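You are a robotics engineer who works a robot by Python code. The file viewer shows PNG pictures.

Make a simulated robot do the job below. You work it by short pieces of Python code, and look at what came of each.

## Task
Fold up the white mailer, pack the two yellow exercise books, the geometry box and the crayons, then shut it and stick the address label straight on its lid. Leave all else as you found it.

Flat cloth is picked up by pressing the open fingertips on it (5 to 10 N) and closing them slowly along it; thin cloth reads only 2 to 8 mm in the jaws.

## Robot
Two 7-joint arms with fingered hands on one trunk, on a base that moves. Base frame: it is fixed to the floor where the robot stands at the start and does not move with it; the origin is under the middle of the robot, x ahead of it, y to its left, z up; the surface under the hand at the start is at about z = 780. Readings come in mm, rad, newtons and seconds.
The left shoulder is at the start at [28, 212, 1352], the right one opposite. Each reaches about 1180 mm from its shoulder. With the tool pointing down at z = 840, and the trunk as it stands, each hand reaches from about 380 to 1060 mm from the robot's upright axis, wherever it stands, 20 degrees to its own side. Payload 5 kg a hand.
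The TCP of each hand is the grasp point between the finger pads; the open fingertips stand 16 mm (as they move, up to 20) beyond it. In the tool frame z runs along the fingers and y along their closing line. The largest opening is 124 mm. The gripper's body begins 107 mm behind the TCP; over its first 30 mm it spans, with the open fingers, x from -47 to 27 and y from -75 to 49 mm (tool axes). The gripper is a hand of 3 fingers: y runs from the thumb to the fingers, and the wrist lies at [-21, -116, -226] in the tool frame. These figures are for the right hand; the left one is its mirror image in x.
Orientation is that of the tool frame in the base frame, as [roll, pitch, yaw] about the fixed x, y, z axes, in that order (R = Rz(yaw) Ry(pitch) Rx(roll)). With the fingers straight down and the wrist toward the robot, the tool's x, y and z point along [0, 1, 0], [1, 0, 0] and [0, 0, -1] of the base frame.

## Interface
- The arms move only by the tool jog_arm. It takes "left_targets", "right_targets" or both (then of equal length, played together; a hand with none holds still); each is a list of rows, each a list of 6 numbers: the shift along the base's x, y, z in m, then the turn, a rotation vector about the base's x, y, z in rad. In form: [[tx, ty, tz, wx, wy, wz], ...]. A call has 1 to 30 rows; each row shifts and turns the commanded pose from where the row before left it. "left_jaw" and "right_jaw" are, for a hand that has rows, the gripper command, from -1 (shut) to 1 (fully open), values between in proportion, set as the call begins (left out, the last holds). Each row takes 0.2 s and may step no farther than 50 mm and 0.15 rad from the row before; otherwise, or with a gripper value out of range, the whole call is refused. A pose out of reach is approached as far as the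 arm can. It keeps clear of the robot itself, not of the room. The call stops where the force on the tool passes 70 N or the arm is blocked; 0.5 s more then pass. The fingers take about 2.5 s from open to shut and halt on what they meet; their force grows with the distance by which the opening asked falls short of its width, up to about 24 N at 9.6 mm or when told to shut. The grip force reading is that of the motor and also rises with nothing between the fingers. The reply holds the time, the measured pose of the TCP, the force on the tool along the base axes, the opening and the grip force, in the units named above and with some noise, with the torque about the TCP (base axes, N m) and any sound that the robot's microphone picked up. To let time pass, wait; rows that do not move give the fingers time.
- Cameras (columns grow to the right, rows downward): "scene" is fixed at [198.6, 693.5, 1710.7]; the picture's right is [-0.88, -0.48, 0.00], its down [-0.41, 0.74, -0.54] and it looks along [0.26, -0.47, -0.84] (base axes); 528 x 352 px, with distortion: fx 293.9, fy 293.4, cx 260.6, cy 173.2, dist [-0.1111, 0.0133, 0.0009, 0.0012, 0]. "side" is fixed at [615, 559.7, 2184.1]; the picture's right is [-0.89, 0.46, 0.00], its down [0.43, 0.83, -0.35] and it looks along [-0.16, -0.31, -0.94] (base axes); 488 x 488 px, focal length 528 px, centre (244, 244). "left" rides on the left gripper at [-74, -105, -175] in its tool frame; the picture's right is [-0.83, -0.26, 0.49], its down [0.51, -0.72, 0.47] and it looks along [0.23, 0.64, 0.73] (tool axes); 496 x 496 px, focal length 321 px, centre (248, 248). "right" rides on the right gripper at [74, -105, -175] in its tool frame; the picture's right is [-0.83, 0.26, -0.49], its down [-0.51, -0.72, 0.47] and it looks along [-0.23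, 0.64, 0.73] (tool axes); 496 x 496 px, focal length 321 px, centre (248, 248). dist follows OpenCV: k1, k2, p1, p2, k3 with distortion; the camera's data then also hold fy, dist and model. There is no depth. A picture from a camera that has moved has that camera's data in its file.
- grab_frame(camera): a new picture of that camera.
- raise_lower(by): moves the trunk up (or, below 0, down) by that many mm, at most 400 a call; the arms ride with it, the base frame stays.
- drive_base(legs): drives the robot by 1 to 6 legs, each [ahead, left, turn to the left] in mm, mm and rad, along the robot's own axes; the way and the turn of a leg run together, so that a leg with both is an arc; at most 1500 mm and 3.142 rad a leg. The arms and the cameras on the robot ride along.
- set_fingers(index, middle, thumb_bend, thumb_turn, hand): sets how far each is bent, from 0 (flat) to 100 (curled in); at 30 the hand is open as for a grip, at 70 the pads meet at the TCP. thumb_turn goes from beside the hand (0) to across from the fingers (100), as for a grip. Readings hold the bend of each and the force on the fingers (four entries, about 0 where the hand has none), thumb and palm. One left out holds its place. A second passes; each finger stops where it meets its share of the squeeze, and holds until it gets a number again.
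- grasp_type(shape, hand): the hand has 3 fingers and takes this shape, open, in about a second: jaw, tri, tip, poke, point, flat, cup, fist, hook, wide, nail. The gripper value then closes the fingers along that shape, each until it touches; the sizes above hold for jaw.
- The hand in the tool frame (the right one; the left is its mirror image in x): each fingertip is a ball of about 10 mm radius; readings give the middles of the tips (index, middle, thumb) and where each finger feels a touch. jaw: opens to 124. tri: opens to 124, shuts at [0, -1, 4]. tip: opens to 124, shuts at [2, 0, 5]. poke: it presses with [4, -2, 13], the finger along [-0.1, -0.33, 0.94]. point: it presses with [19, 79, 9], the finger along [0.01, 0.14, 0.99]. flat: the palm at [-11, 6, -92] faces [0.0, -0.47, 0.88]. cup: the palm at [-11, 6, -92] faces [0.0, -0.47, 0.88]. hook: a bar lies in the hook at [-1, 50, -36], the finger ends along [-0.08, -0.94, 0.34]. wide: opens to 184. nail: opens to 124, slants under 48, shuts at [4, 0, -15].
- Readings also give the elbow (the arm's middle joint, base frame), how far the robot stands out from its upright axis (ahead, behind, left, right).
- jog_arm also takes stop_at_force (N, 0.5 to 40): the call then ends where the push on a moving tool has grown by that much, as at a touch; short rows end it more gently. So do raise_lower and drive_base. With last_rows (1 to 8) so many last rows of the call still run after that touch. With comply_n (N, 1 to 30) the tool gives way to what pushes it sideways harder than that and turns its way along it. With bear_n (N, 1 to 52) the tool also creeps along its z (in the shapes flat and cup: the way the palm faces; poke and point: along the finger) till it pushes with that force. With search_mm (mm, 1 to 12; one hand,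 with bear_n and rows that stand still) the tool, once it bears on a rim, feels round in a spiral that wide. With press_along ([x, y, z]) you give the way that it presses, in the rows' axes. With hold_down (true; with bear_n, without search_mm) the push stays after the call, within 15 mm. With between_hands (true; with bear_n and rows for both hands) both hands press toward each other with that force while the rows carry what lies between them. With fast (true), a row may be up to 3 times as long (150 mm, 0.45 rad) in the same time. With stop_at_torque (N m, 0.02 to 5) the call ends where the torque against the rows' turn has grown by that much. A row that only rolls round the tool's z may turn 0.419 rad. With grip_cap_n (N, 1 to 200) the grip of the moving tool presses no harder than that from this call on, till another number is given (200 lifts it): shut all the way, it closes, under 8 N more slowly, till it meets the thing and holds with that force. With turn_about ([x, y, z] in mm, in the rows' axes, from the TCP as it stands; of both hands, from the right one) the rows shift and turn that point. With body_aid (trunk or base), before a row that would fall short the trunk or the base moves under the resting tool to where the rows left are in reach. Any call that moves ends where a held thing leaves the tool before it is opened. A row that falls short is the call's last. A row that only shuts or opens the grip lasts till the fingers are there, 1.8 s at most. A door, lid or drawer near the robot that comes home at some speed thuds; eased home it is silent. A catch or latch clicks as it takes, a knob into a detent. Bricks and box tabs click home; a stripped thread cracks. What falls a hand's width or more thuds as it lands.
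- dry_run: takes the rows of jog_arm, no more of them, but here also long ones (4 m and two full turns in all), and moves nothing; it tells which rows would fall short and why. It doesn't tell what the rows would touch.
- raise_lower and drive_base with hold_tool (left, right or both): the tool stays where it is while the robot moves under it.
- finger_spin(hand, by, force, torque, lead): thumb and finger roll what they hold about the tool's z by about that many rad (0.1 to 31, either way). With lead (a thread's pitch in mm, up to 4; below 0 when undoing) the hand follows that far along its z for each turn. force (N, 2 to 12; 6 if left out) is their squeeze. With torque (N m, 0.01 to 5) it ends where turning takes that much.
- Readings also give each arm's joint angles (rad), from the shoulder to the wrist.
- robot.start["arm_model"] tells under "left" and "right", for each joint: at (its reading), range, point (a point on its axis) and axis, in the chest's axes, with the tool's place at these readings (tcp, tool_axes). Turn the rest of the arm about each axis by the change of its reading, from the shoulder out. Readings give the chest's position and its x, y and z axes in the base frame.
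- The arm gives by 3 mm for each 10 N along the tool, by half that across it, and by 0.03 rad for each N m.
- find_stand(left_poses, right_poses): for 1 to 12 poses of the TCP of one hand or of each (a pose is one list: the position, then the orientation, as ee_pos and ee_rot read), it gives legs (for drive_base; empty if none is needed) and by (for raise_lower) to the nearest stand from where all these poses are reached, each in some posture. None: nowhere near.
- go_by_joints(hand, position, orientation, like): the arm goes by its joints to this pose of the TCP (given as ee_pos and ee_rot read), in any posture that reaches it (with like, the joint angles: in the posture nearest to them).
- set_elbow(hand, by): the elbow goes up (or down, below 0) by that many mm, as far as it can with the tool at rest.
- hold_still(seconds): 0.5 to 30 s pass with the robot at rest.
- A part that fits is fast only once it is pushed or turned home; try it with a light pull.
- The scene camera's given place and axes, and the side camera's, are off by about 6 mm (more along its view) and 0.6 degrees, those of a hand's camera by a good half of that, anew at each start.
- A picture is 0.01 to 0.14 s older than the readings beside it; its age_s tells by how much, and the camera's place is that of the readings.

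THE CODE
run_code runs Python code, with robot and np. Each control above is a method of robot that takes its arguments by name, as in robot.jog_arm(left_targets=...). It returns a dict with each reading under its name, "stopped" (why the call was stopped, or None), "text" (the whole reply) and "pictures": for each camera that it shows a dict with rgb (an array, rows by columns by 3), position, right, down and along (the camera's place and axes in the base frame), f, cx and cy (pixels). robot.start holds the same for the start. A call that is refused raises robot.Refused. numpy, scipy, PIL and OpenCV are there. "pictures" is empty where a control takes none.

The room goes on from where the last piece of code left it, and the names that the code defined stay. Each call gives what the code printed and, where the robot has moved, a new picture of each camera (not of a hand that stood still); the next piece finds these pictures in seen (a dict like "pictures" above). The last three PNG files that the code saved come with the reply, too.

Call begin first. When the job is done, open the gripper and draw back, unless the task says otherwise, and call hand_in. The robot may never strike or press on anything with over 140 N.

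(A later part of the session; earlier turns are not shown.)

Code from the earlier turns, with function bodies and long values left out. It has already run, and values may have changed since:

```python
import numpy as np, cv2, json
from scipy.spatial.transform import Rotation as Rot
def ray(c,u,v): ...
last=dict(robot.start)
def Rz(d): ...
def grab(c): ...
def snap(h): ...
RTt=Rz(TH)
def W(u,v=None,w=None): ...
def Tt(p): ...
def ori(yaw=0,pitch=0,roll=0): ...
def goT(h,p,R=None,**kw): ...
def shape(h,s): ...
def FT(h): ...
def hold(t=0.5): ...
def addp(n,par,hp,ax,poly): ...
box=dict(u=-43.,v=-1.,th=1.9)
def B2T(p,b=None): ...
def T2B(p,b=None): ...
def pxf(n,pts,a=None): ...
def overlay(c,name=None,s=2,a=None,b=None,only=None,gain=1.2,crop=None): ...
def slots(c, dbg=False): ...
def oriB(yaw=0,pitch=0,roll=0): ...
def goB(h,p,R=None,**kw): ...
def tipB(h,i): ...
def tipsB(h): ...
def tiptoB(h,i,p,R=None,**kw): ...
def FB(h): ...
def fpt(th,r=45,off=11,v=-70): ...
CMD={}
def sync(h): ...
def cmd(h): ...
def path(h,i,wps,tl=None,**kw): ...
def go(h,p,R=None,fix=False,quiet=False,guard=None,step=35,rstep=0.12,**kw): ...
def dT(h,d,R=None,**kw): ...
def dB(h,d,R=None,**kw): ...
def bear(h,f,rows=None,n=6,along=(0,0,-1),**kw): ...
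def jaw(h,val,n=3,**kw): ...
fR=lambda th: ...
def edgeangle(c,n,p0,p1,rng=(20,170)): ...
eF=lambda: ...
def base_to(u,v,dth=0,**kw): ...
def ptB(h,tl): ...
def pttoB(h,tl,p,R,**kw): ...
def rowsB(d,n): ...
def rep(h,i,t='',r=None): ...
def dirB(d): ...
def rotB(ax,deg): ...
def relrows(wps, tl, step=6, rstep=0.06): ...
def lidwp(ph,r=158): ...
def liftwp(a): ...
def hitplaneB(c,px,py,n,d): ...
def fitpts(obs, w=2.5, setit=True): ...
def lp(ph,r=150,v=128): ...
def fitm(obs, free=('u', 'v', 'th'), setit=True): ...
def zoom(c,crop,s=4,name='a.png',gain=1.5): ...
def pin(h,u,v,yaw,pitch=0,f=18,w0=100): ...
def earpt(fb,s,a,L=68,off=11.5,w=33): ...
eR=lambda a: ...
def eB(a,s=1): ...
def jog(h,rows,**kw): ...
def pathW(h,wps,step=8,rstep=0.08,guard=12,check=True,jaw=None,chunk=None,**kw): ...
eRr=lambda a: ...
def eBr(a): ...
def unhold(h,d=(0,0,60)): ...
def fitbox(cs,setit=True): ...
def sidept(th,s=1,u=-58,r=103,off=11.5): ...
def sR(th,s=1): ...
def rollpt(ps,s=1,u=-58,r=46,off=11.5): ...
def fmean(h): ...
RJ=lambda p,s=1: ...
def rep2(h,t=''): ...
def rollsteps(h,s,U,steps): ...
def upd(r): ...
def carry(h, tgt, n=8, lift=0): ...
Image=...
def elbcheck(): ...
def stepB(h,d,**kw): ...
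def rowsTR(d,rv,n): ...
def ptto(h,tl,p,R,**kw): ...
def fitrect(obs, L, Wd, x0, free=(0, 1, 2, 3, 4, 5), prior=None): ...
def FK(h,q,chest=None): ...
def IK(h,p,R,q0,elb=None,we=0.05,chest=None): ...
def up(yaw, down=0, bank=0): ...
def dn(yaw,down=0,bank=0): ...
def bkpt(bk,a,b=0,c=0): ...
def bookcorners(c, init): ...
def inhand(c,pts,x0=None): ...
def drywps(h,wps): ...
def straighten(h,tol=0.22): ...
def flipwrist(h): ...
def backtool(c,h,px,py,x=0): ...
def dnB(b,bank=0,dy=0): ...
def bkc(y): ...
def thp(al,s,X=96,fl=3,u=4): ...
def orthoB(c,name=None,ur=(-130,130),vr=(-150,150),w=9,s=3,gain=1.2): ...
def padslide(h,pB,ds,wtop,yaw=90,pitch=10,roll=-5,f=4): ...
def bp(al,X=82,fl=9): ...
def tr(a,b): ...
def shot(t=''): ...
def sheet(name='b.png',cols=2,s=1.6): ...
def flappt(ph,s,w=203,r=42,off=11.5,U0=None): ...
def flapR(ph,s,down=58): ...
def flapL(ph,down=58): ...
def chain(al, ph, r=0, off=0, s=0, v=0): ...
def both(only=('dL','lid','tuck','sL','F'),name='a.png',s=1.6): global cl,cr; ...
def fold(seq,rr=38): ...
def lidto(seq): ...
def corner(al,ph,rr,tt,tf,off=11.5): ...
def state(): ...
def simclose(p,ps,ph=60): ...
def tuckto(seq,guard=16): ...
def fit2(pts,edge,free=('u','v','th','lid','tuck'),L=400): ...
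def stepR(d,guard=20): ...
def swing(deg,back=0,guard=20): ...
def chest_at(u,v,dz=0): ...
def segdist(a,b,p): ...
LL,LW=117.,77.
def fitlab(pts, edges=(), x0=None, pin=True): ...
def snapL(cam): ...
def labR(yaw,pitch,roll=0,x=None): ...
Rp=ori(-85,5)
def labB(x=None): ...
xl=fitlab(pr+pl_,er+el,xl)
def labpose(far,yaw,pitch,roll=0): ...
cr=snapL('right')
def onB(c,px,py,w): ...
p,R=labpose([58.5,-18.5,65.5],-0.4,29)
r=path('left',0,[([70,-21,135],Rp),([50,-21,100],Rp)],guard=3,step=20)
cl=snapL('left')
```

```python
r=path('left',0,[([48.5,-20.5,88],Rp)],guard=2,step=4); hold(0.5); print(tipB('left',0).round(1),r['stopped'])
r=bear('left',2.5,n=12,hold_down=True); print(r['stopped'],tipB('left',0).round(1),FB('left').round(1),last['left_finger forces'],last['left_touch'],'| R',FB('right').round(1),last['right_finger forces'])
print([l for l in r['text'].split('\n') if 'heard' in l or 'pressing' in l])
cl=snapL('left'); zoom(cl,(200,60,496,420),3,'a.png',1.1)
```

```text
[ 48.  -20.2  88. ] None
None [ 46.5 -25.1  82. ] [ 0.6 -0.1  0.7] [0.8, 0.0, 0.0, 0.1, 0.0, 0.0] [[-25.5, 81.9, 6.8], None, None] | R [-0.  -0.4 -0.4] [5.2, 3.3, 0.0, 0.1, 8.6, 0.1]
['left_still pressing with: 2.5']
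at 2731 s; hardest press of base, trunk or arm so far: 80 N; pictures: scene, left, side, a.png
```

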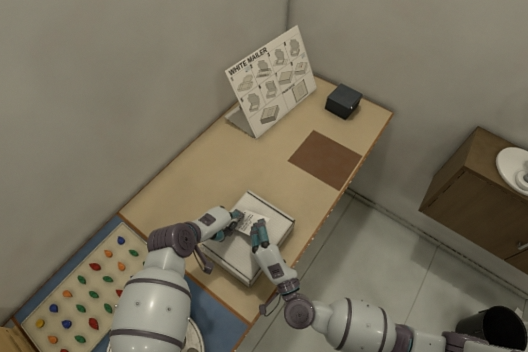

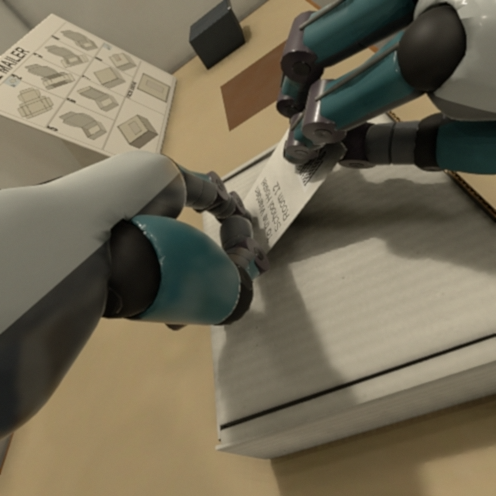

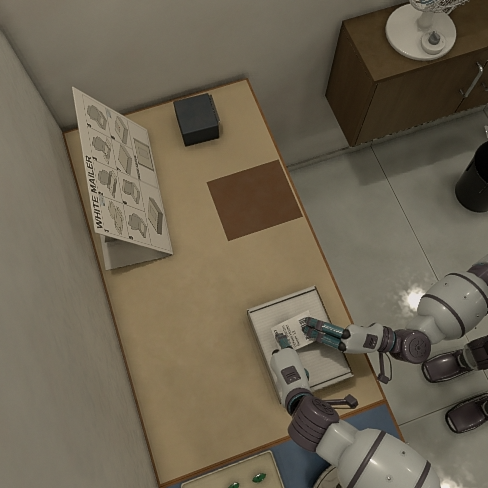

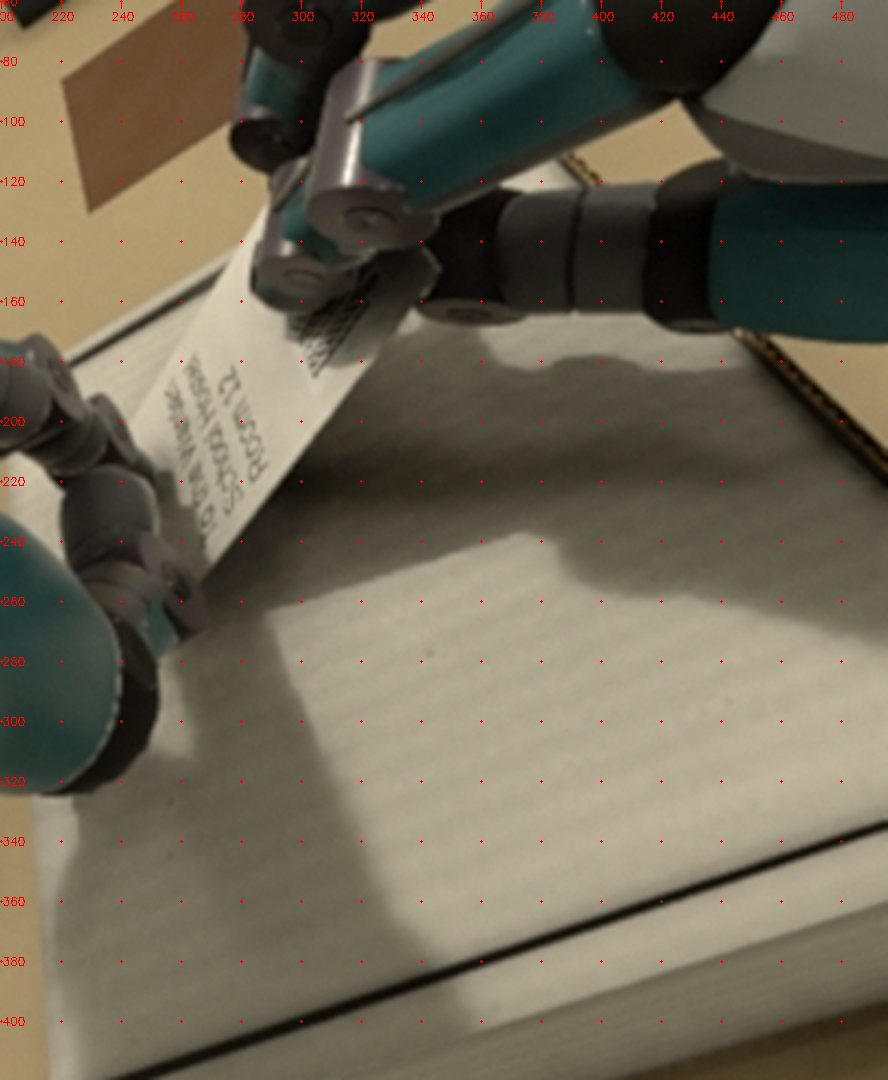

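```python
hold(2); print(tipB('left',0).round(1),FB('left').round(1),last['left_finger forces'])
r=jaw('right',-0.8,n=6); print(r['stopped'],last['right_grip_width'],last['right_finger forces'],'L',tipB('left',0).round(1),last['left_finger forces'])
ims2=[grab('left')]
sync('right')
for k in range(3):
    p,R=cmd('right'); r=pathW('right',[(p+RTt@Rz(box['th'])@np.array([-15,0,0.]),R)],step=3,guard=None); hold(0.5)
    print(r['stopped'],tipB('right',2).round(1),last['right_finger forces'],'L',tipB('left',0).round(1),last['left_finger forces'],[l for l in r['text'].split('\n') if 'heard' in l]); ims2.append(grab('left'))
Z=[zoom(c,(200,80,496,330),2.4,None,1.1) for c in ims2]
Image.fromarray(np.vstack([np.hstack(Z[:2]),np.hstack(Z[2:])])).save('a.png')
```

```text
[ 47.6 -25.8  80.8] [ 0.4 -0.1  2.2] [2.1, 0.1, 0.1, 0.0, 0.0, 0.1]
None 11.5 [0.1, 0.1, 0.0, 0.0, 0.3, 0.1] L [ 47.9 -25.   81. ] [2.5, 0.0, 0.0, 0.1, 0.0, 0.0]
None [-48.7 -19.6 100.4] [0.0, 0.0, 0.0, 0.1, 0.3, 0.0] L [ 48.2 -26.3  78.5] [2.2, 0.0, 0.0, 0.0, 0.0, 0.0] []
None [-62.5 -22.2 100.8] [0.0, 0.1, 0.0, 0.0, 0.2, 0.0] L [ 47.3 -25.3  77.6] [1.8, 0.1, 0.1, 0.1, 0.0, 0.0] []
None [-78.1 -20.7  99.7] [0.1, 0.0, 0.0, 0.0, 0.1, 0.1] L [ 48.8 -25.2  74.2] [1.6, 0.1, 0.0, 0.1, 0.1, 0.0] []
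at 2742 s; hardest press of base, trunk or arm so far: 80 N; pictures: scene, right, left, side, a.png
```

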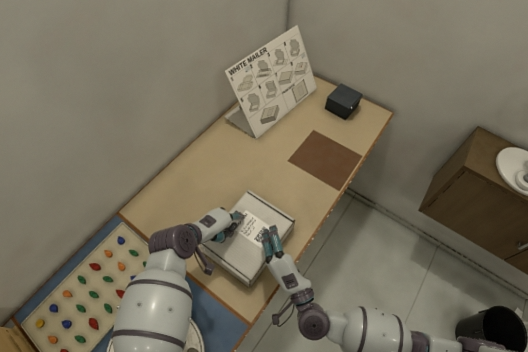

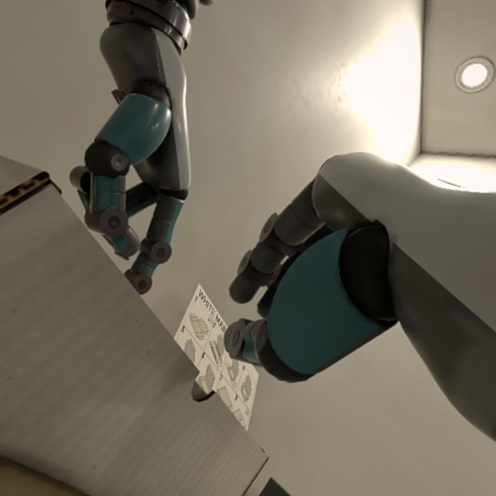

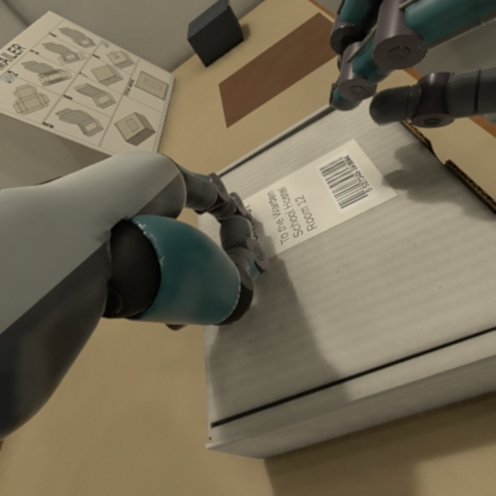

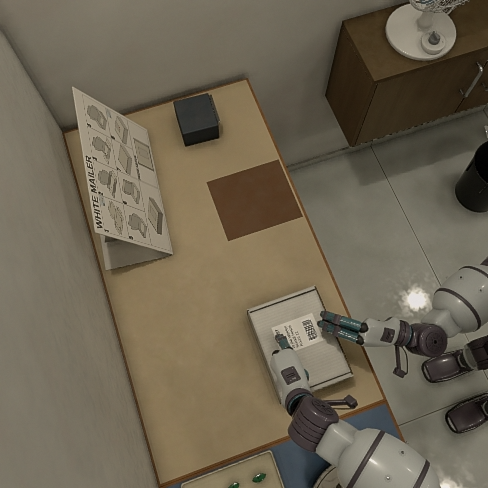

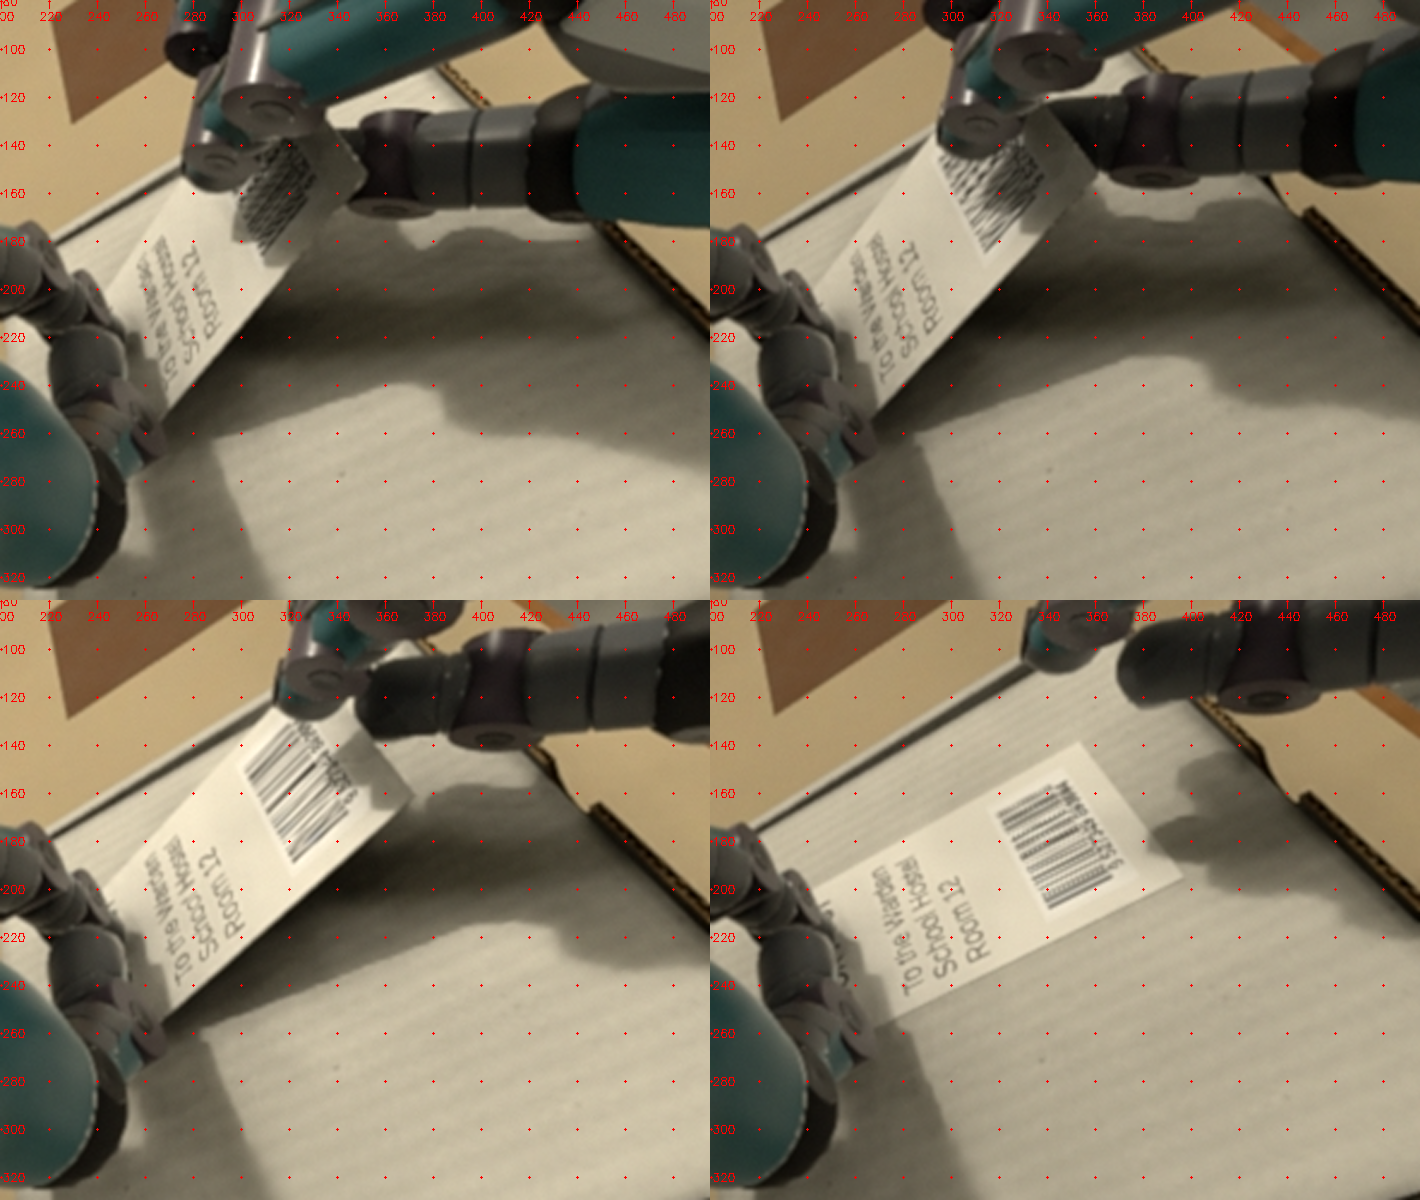

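```python
c=ims2[-1]
A,B_,C_,D_=onB(c,397,195,63),onB(c,275,254.5,65),onB(c,354,138.5,63),onB(c,242,196,65)
print(A,B_,C_,D_,'yaw L',np.degrees(np.arctan2(B_[1]-A[1],B_[0]-A[0])).round(1),'yaw R',np.degrees(np.arctan2(D_[1]-C_[1],D_[0]-C_[0])).round(1),'near edge',np.degrees(np.arctan2(C_[0]-A[0],A[1]-C_[1])).round(1))
a=orthoB(c,None,w=64,s=3); b=orthoB(grab('side'),None,w=64,s=3)
Image.fromarray(np.hstack([a,b])).save('a.png')
```

```text
[-60.2  17.8  63. ] [28.  18.2 65. ] [-60.3 -56.9  63. ] [ 43.4 -63.3  65. ] yaw L 0.3 yaw R -3.5 near edge -0.1
at 2742 s; hardest press of base, trunk or arm so far: 80 N; pictures: a.png
```

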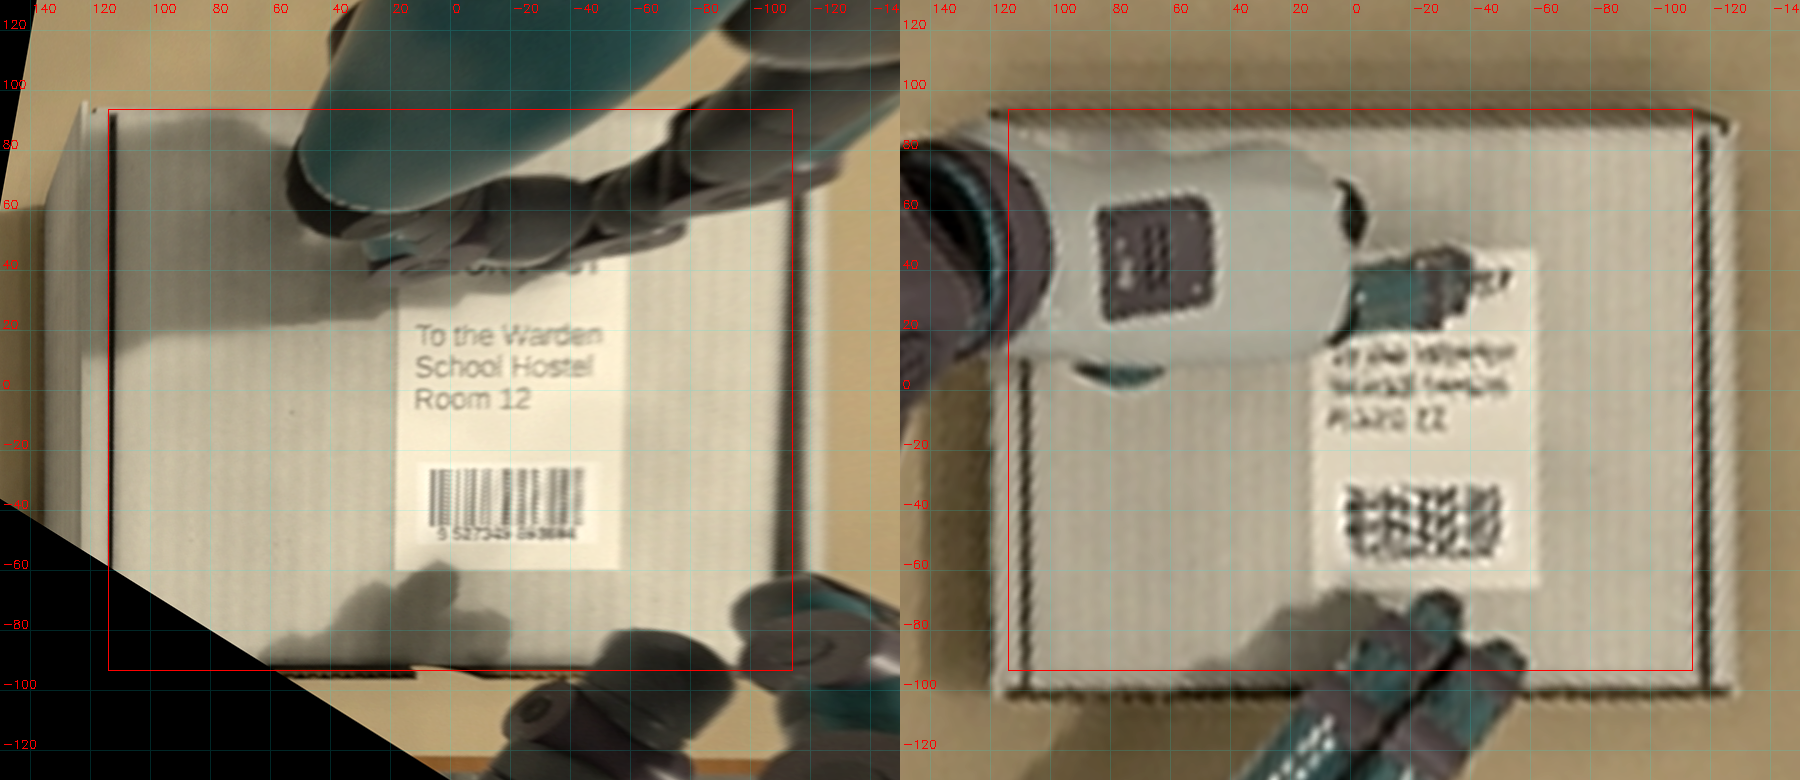

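```python
r=dB('right',[-35,0,25],guard=None); r=dB('right',[-10,-90,90],labR(25,28),guard=None)
r=bear('left',9,n=14); print(r['stopped'],tipB('left',0).round(1),FB('left').round(1),[l for l in r['text'].split('\n') if 'heard' in l])
def press_at(u,v,f=9):
    sync('left'); t=tipB('left',0)
    r=path('left',0,[([t[0],t[1],t[2]+16],Rp),([u,v+3,90],Rp),([u,v+3,79],Rp)],guard=None,step=15); assert not r['stopped']
    r=bear('left',f,n=14); print((u,v),r['stopped'],tipB('left',0).round(1),FB('left').round(1),[l for l in r['text'].split('\n') if 'heard' in l])
for u,v in [(0,-20),(-45,-20)]: press_at(u,v)
c=grab('side'); b=orthoB(c,None,w=64,s=3); a=orthoB(grab('left'),None,w=64,s=3); Image.fromarray(np.hstack([a,b])).save('a.png')
```

```text
right T [-100.9   28.4  140.5] z [ 0.71 -0.64 -0.29] y [0.42 0.05 0.9 ] F [-0.  -0.4  0.1] w 12.4 ff [0.1, 0.1, 0.1, 0.0, 0.0, 0.1] elb [-739.   -5.  116.] q [-0.06  0.28 -0.27  2.02  1.39  0.92 -1.74] stop None
right T [-111.2  -62.6  231.6] z [ 0.92 -0.28 -0.28] y [0.34 0.22 0.91] F [ 0.2 -0.1 -0.4] w 12.4 ff [0.0, 0.1, 0.1, 0.0, 0.0, 0.0] elb [-770. -207.  244.] q [-0.29  0.74  0.    2.2   1.53  0.63 -1.3 ] stop None
None [ 47.5 -26.   70.6] [-1.   0.7  8.9] []
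(0, -20) None [  1.2 -18.4  71.2] [-1.   1.9  9.4] []
(-45, -20) None [-43.8 -15.6  69.8] [0.3 2.6 8.4] []
at 2759 s; hardest press of base, trunk or arm so far: 80 N; pictures: scene, right, left, side, a.png
```

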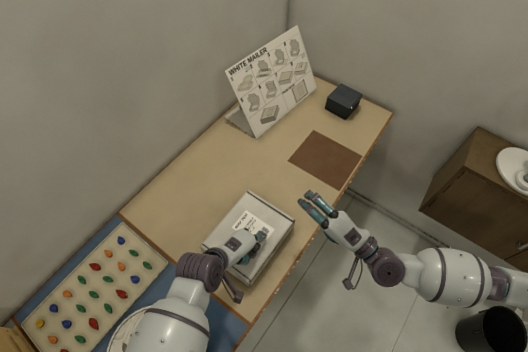

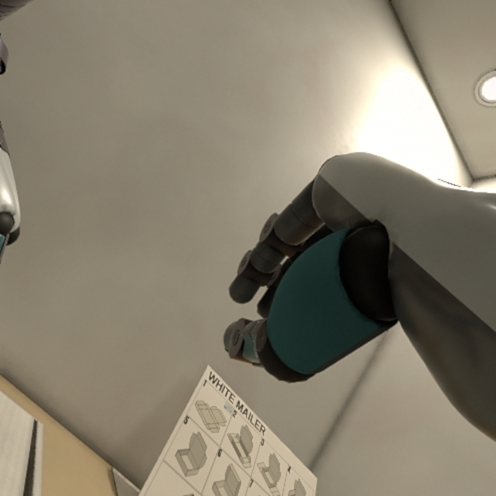

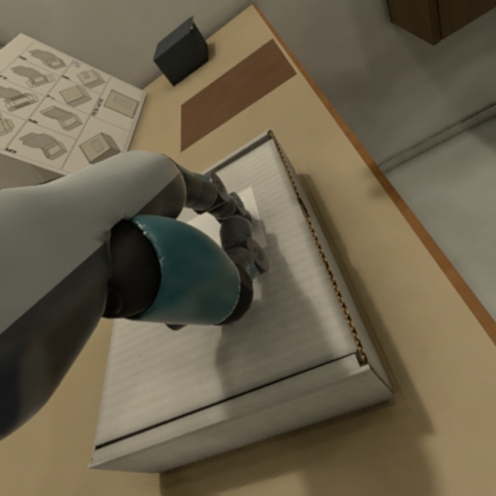

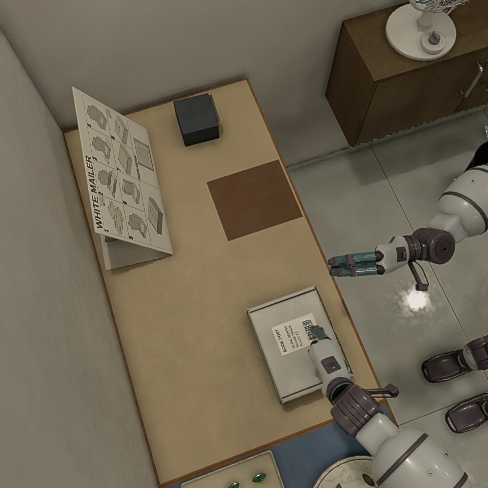

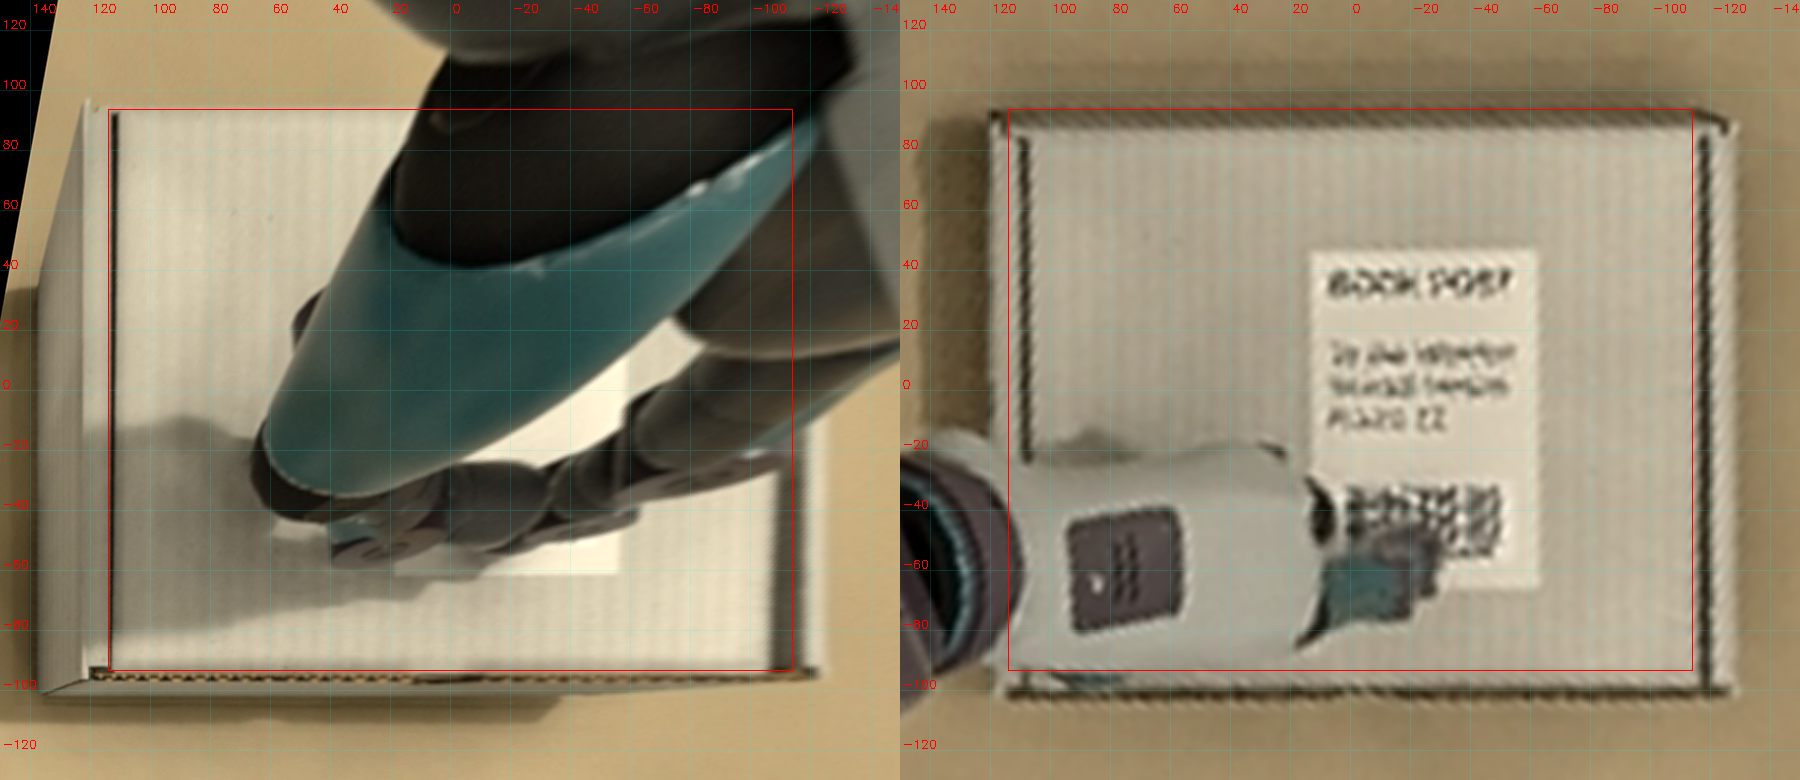

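```python
for u,v in [(-47,2),(-47,-49),(-3,-49),(42,-49),(42,2),(-3,2)]: press_at(u,v,10)
sync('left'); r=dB('left',[0,0,20],guard=None)
c=grab('side'); b=orthoB(c,None,w=64,s=3); a=orthoB(grab('left'),None,w=64,s=3); Image.fromarray(np.hstack([a,b])).save('a.png')
```

```text
(-47, 2) None [-50.7   4.3  69. ] [-0.3  2.3 10.6] []
(-47, -49) None [-45.8 -46.4  71. ] [-0.   1.   8.5] []
(-3, -49) None [ -1.8 -46.3  72.4] [-0.2  0.6 10.3] []
(42, -49) None [ 40.3 -44.7  72. ] [-1.   1.2  9.6] []
(42, 2) None [41.6  3.9 72.7] [-0.2  3.1  8.6] []
(-3, 2) None [-1.7  4.  71.6] [0.9 2.8 8.8] []
left T [ 17.6 128.6  78.3] z [ 0.01 -0.06 -1.  ] y [ 0.09 -0.99  0.07] F [-0.4  0.5  0.3] w 0.1 ff [0.1, 0.0, 0.1, 0.0, 0.1, 0.1] elb [-199.  631.  375.] q [ 1.41  0.25 -1.53  1.35  1.54 -0.78 -0.54] stop None
at 2789 s; hardest press of base, trunk or arm so far: 80 N; pictures: scene, left, side, a.png
```

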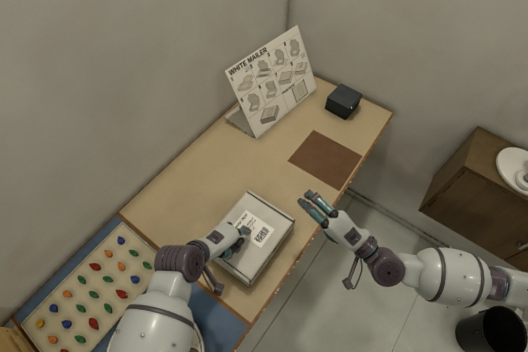

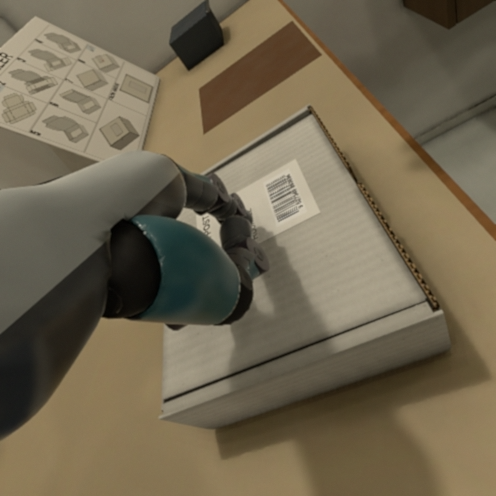

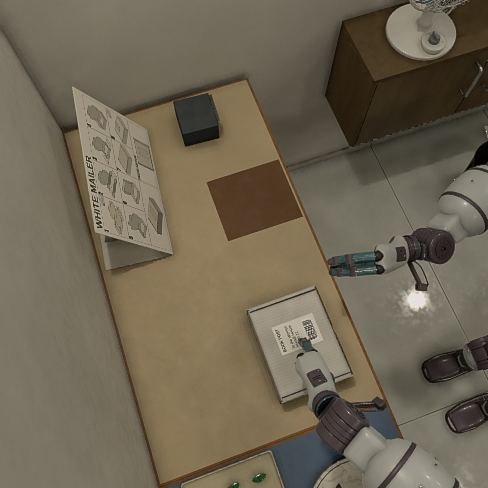

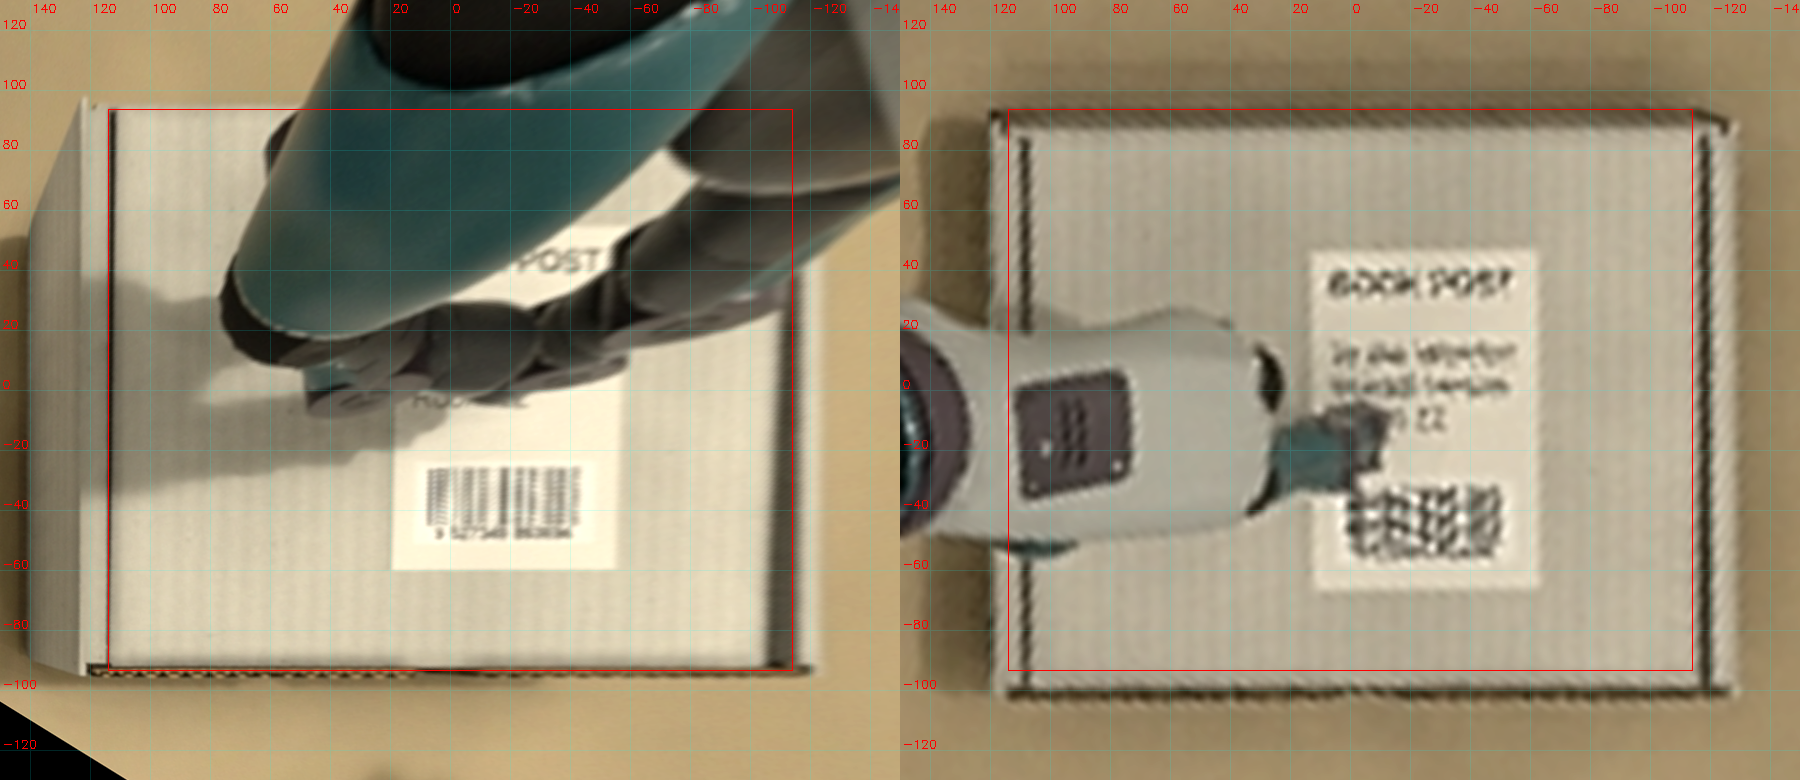

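```python
press_at(-3,-22,4)
s0=grab('side'); l0=grab('left')
Fs=[]
for k in range(3):
    r=bear('left',4,rows=rowsB(np.array([5.,0,0]),n=3)+[[0]*6]); print(tipB('left',0).round(1),FB('left').round(1),last['left_finger forces'][0])
sync('left'); r=dB('left',[0,0,40],guard=None)
s1=grab('side')
Image.fromarray(np.hstack([orthoB(s0,None,w=64,s=3),orthoB(s1,None,w=64,s=3)])).save('a.png')
```

```text
(-3, -22) None [ -3.7 -18.7  71.7] [-0.4  0.7  3.5] []
[ -2.9 -17.2  71. ] [-1.7  0.2  4. ] 3.3
[  5.  -18.8  71.9] [-2.3 -0.6  4.3] 4.6
[ 10.2 -18.5  71.1] [-1.6  0.4  4.5] 3.9
left T [ 29.8 106.8 104.7] z [ 0.   -0.08 -1.  ] y [ 0.08 -0.99  0.08] F [ 0.4  0.2 -0.1] w 0.2 ff [0.0, 0.0, 0.0, 0.1, 0.0, 0.1] elb [-193.  613.  380.] q [ 1.43  0.21 -1.49  1.3   1.57 -0.81 -0.57] stop None
at 2799 s; hardest press of base, trunk or arm so far: 80 N; pictures: scene, left, side, a.png
```

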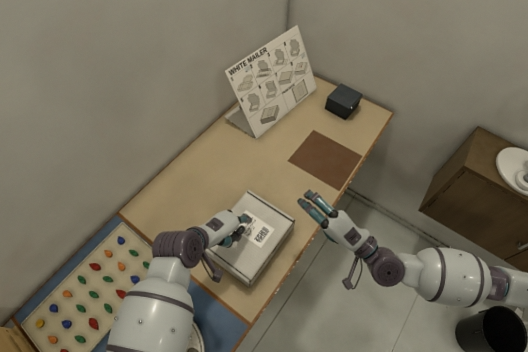

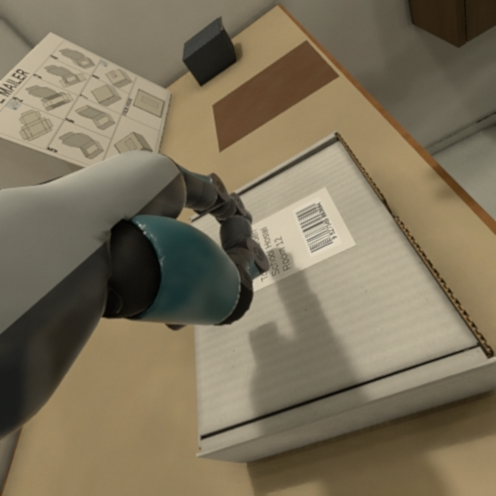

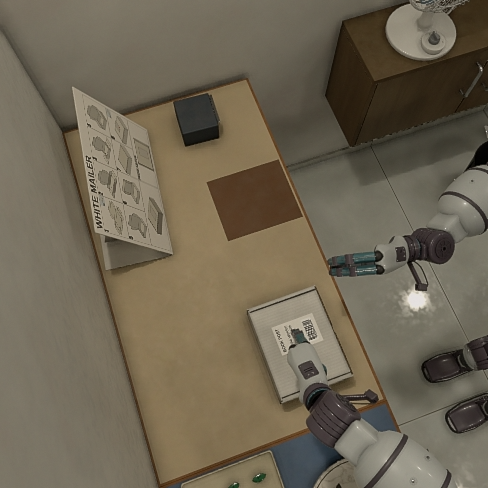

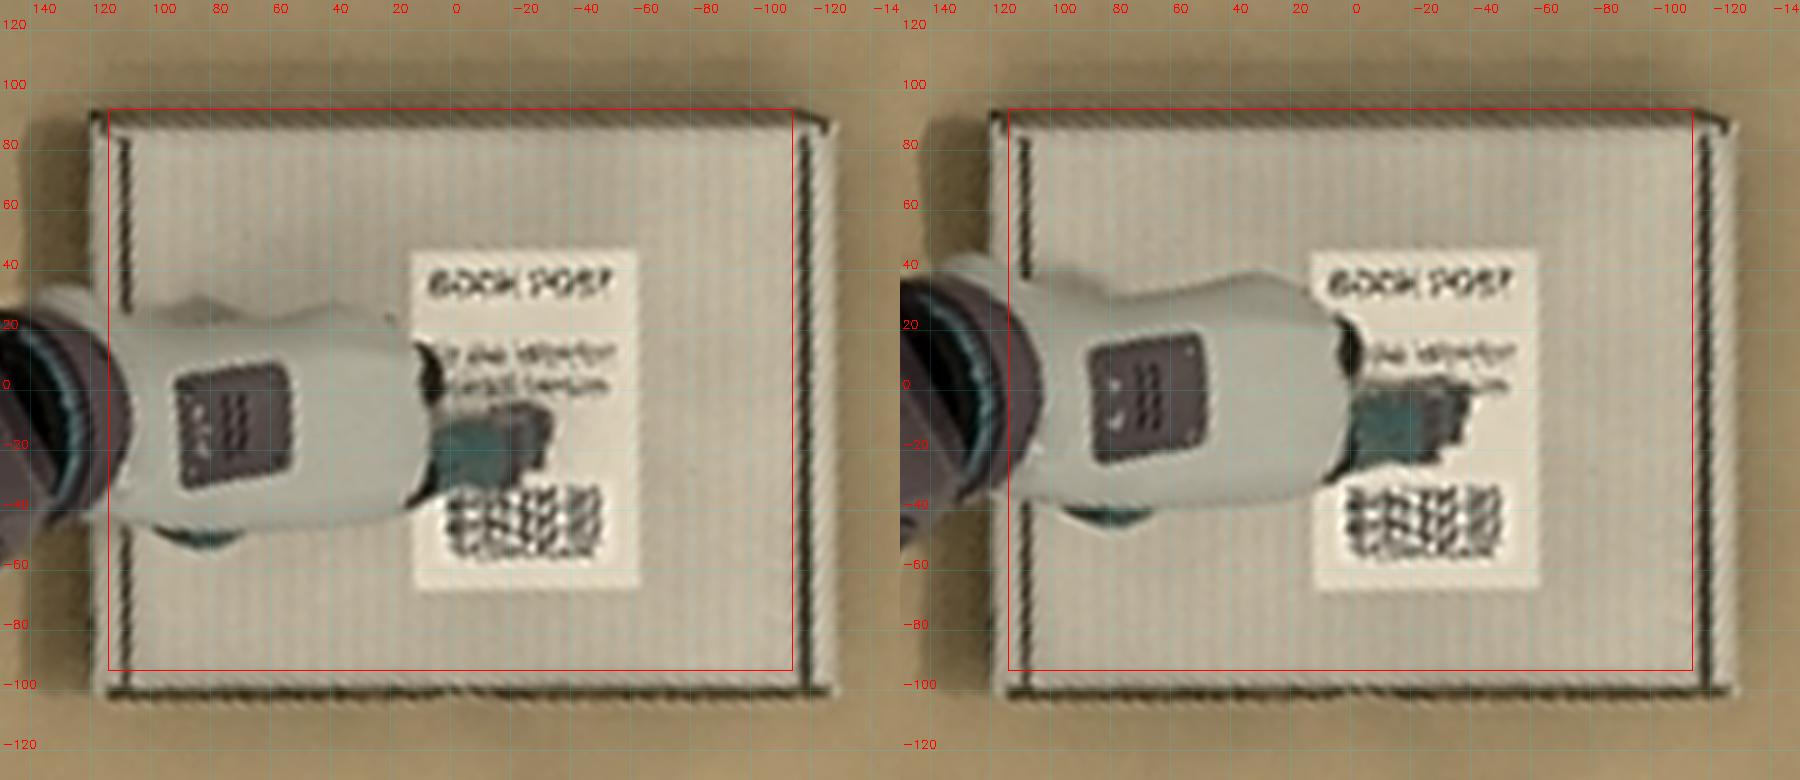

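```python
r=dB('left',[20,60,110],guard=None)
r=goT('left',[-40,330,300],ori(-50,5),guard=None)
shape('left','jaw'); hold(1.5); CMD.pop('left',None); r=jaw('left',1,n=4)
r=jaw('right',1,n=12,grip_cap_n=200)
hold(20)
s=grab('side'); sc=grab('scene'); l=snap('left')
st=robot.start['pictures']
Image.fromarray(cv2.resize(np.hstack([st['side']['rgb'],s['rgb']]).astype(np.uint8),None,fx=1.7,fy=1.7,interpolation=cv2.INTER_CUBIC)).save('a.png')
Image.fromarray(cv2.resize(np.hstack([st['scene']['rgb'],sc['rgb']]).astype(np.uint8),None,fx=1.6,fy=1.6,interpolation=cv2.INTER_CUBIC)).save('b.png')
Image.fromarray(np.hstack([orthoB(s,None,w=64,s=2.6),cv2.resize(zoom(l,(246,60,496,310),3,None,1.1),(676,676))])).save('c.png')
print(last['left_grip_width'],last['right_grip_width'])
```

```text
left T [ 51.9 168.3 213.7] z [ 0.   -0.08 -1.  ] y [ 0.08 -0.99  0.08] F [ 0.3 -0.9 -0.1] w 0.2 ff [0.0, 0.0, 0.1, 0.0, 0.1, 0.0] elb [-185.  670.  434.] q [ 1.55  0.33 -1.44  1.42  1.66 -0.92 -0.55] stop None
left T [-38.7 329.7 301. ] z [ 0.06 -0.05 -1.  ] y [ 0.65 -0.76  0.08] F [-0.3 -0.6  0.4] w 0.2 ff [0.0, 0.1, 0.0, 0.1, 0.0, 0.1] elb [-274.  854.  498.] q [ 1.63  0.77 -1.45  2.07  1.11 -0.97  0.5 ] stop None
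115.1 115.2
at 2837 s; hardest press of base, trunk or arm so far: 80 N; pictures: scene, right, left, side, a.png, b.png, c.png
```

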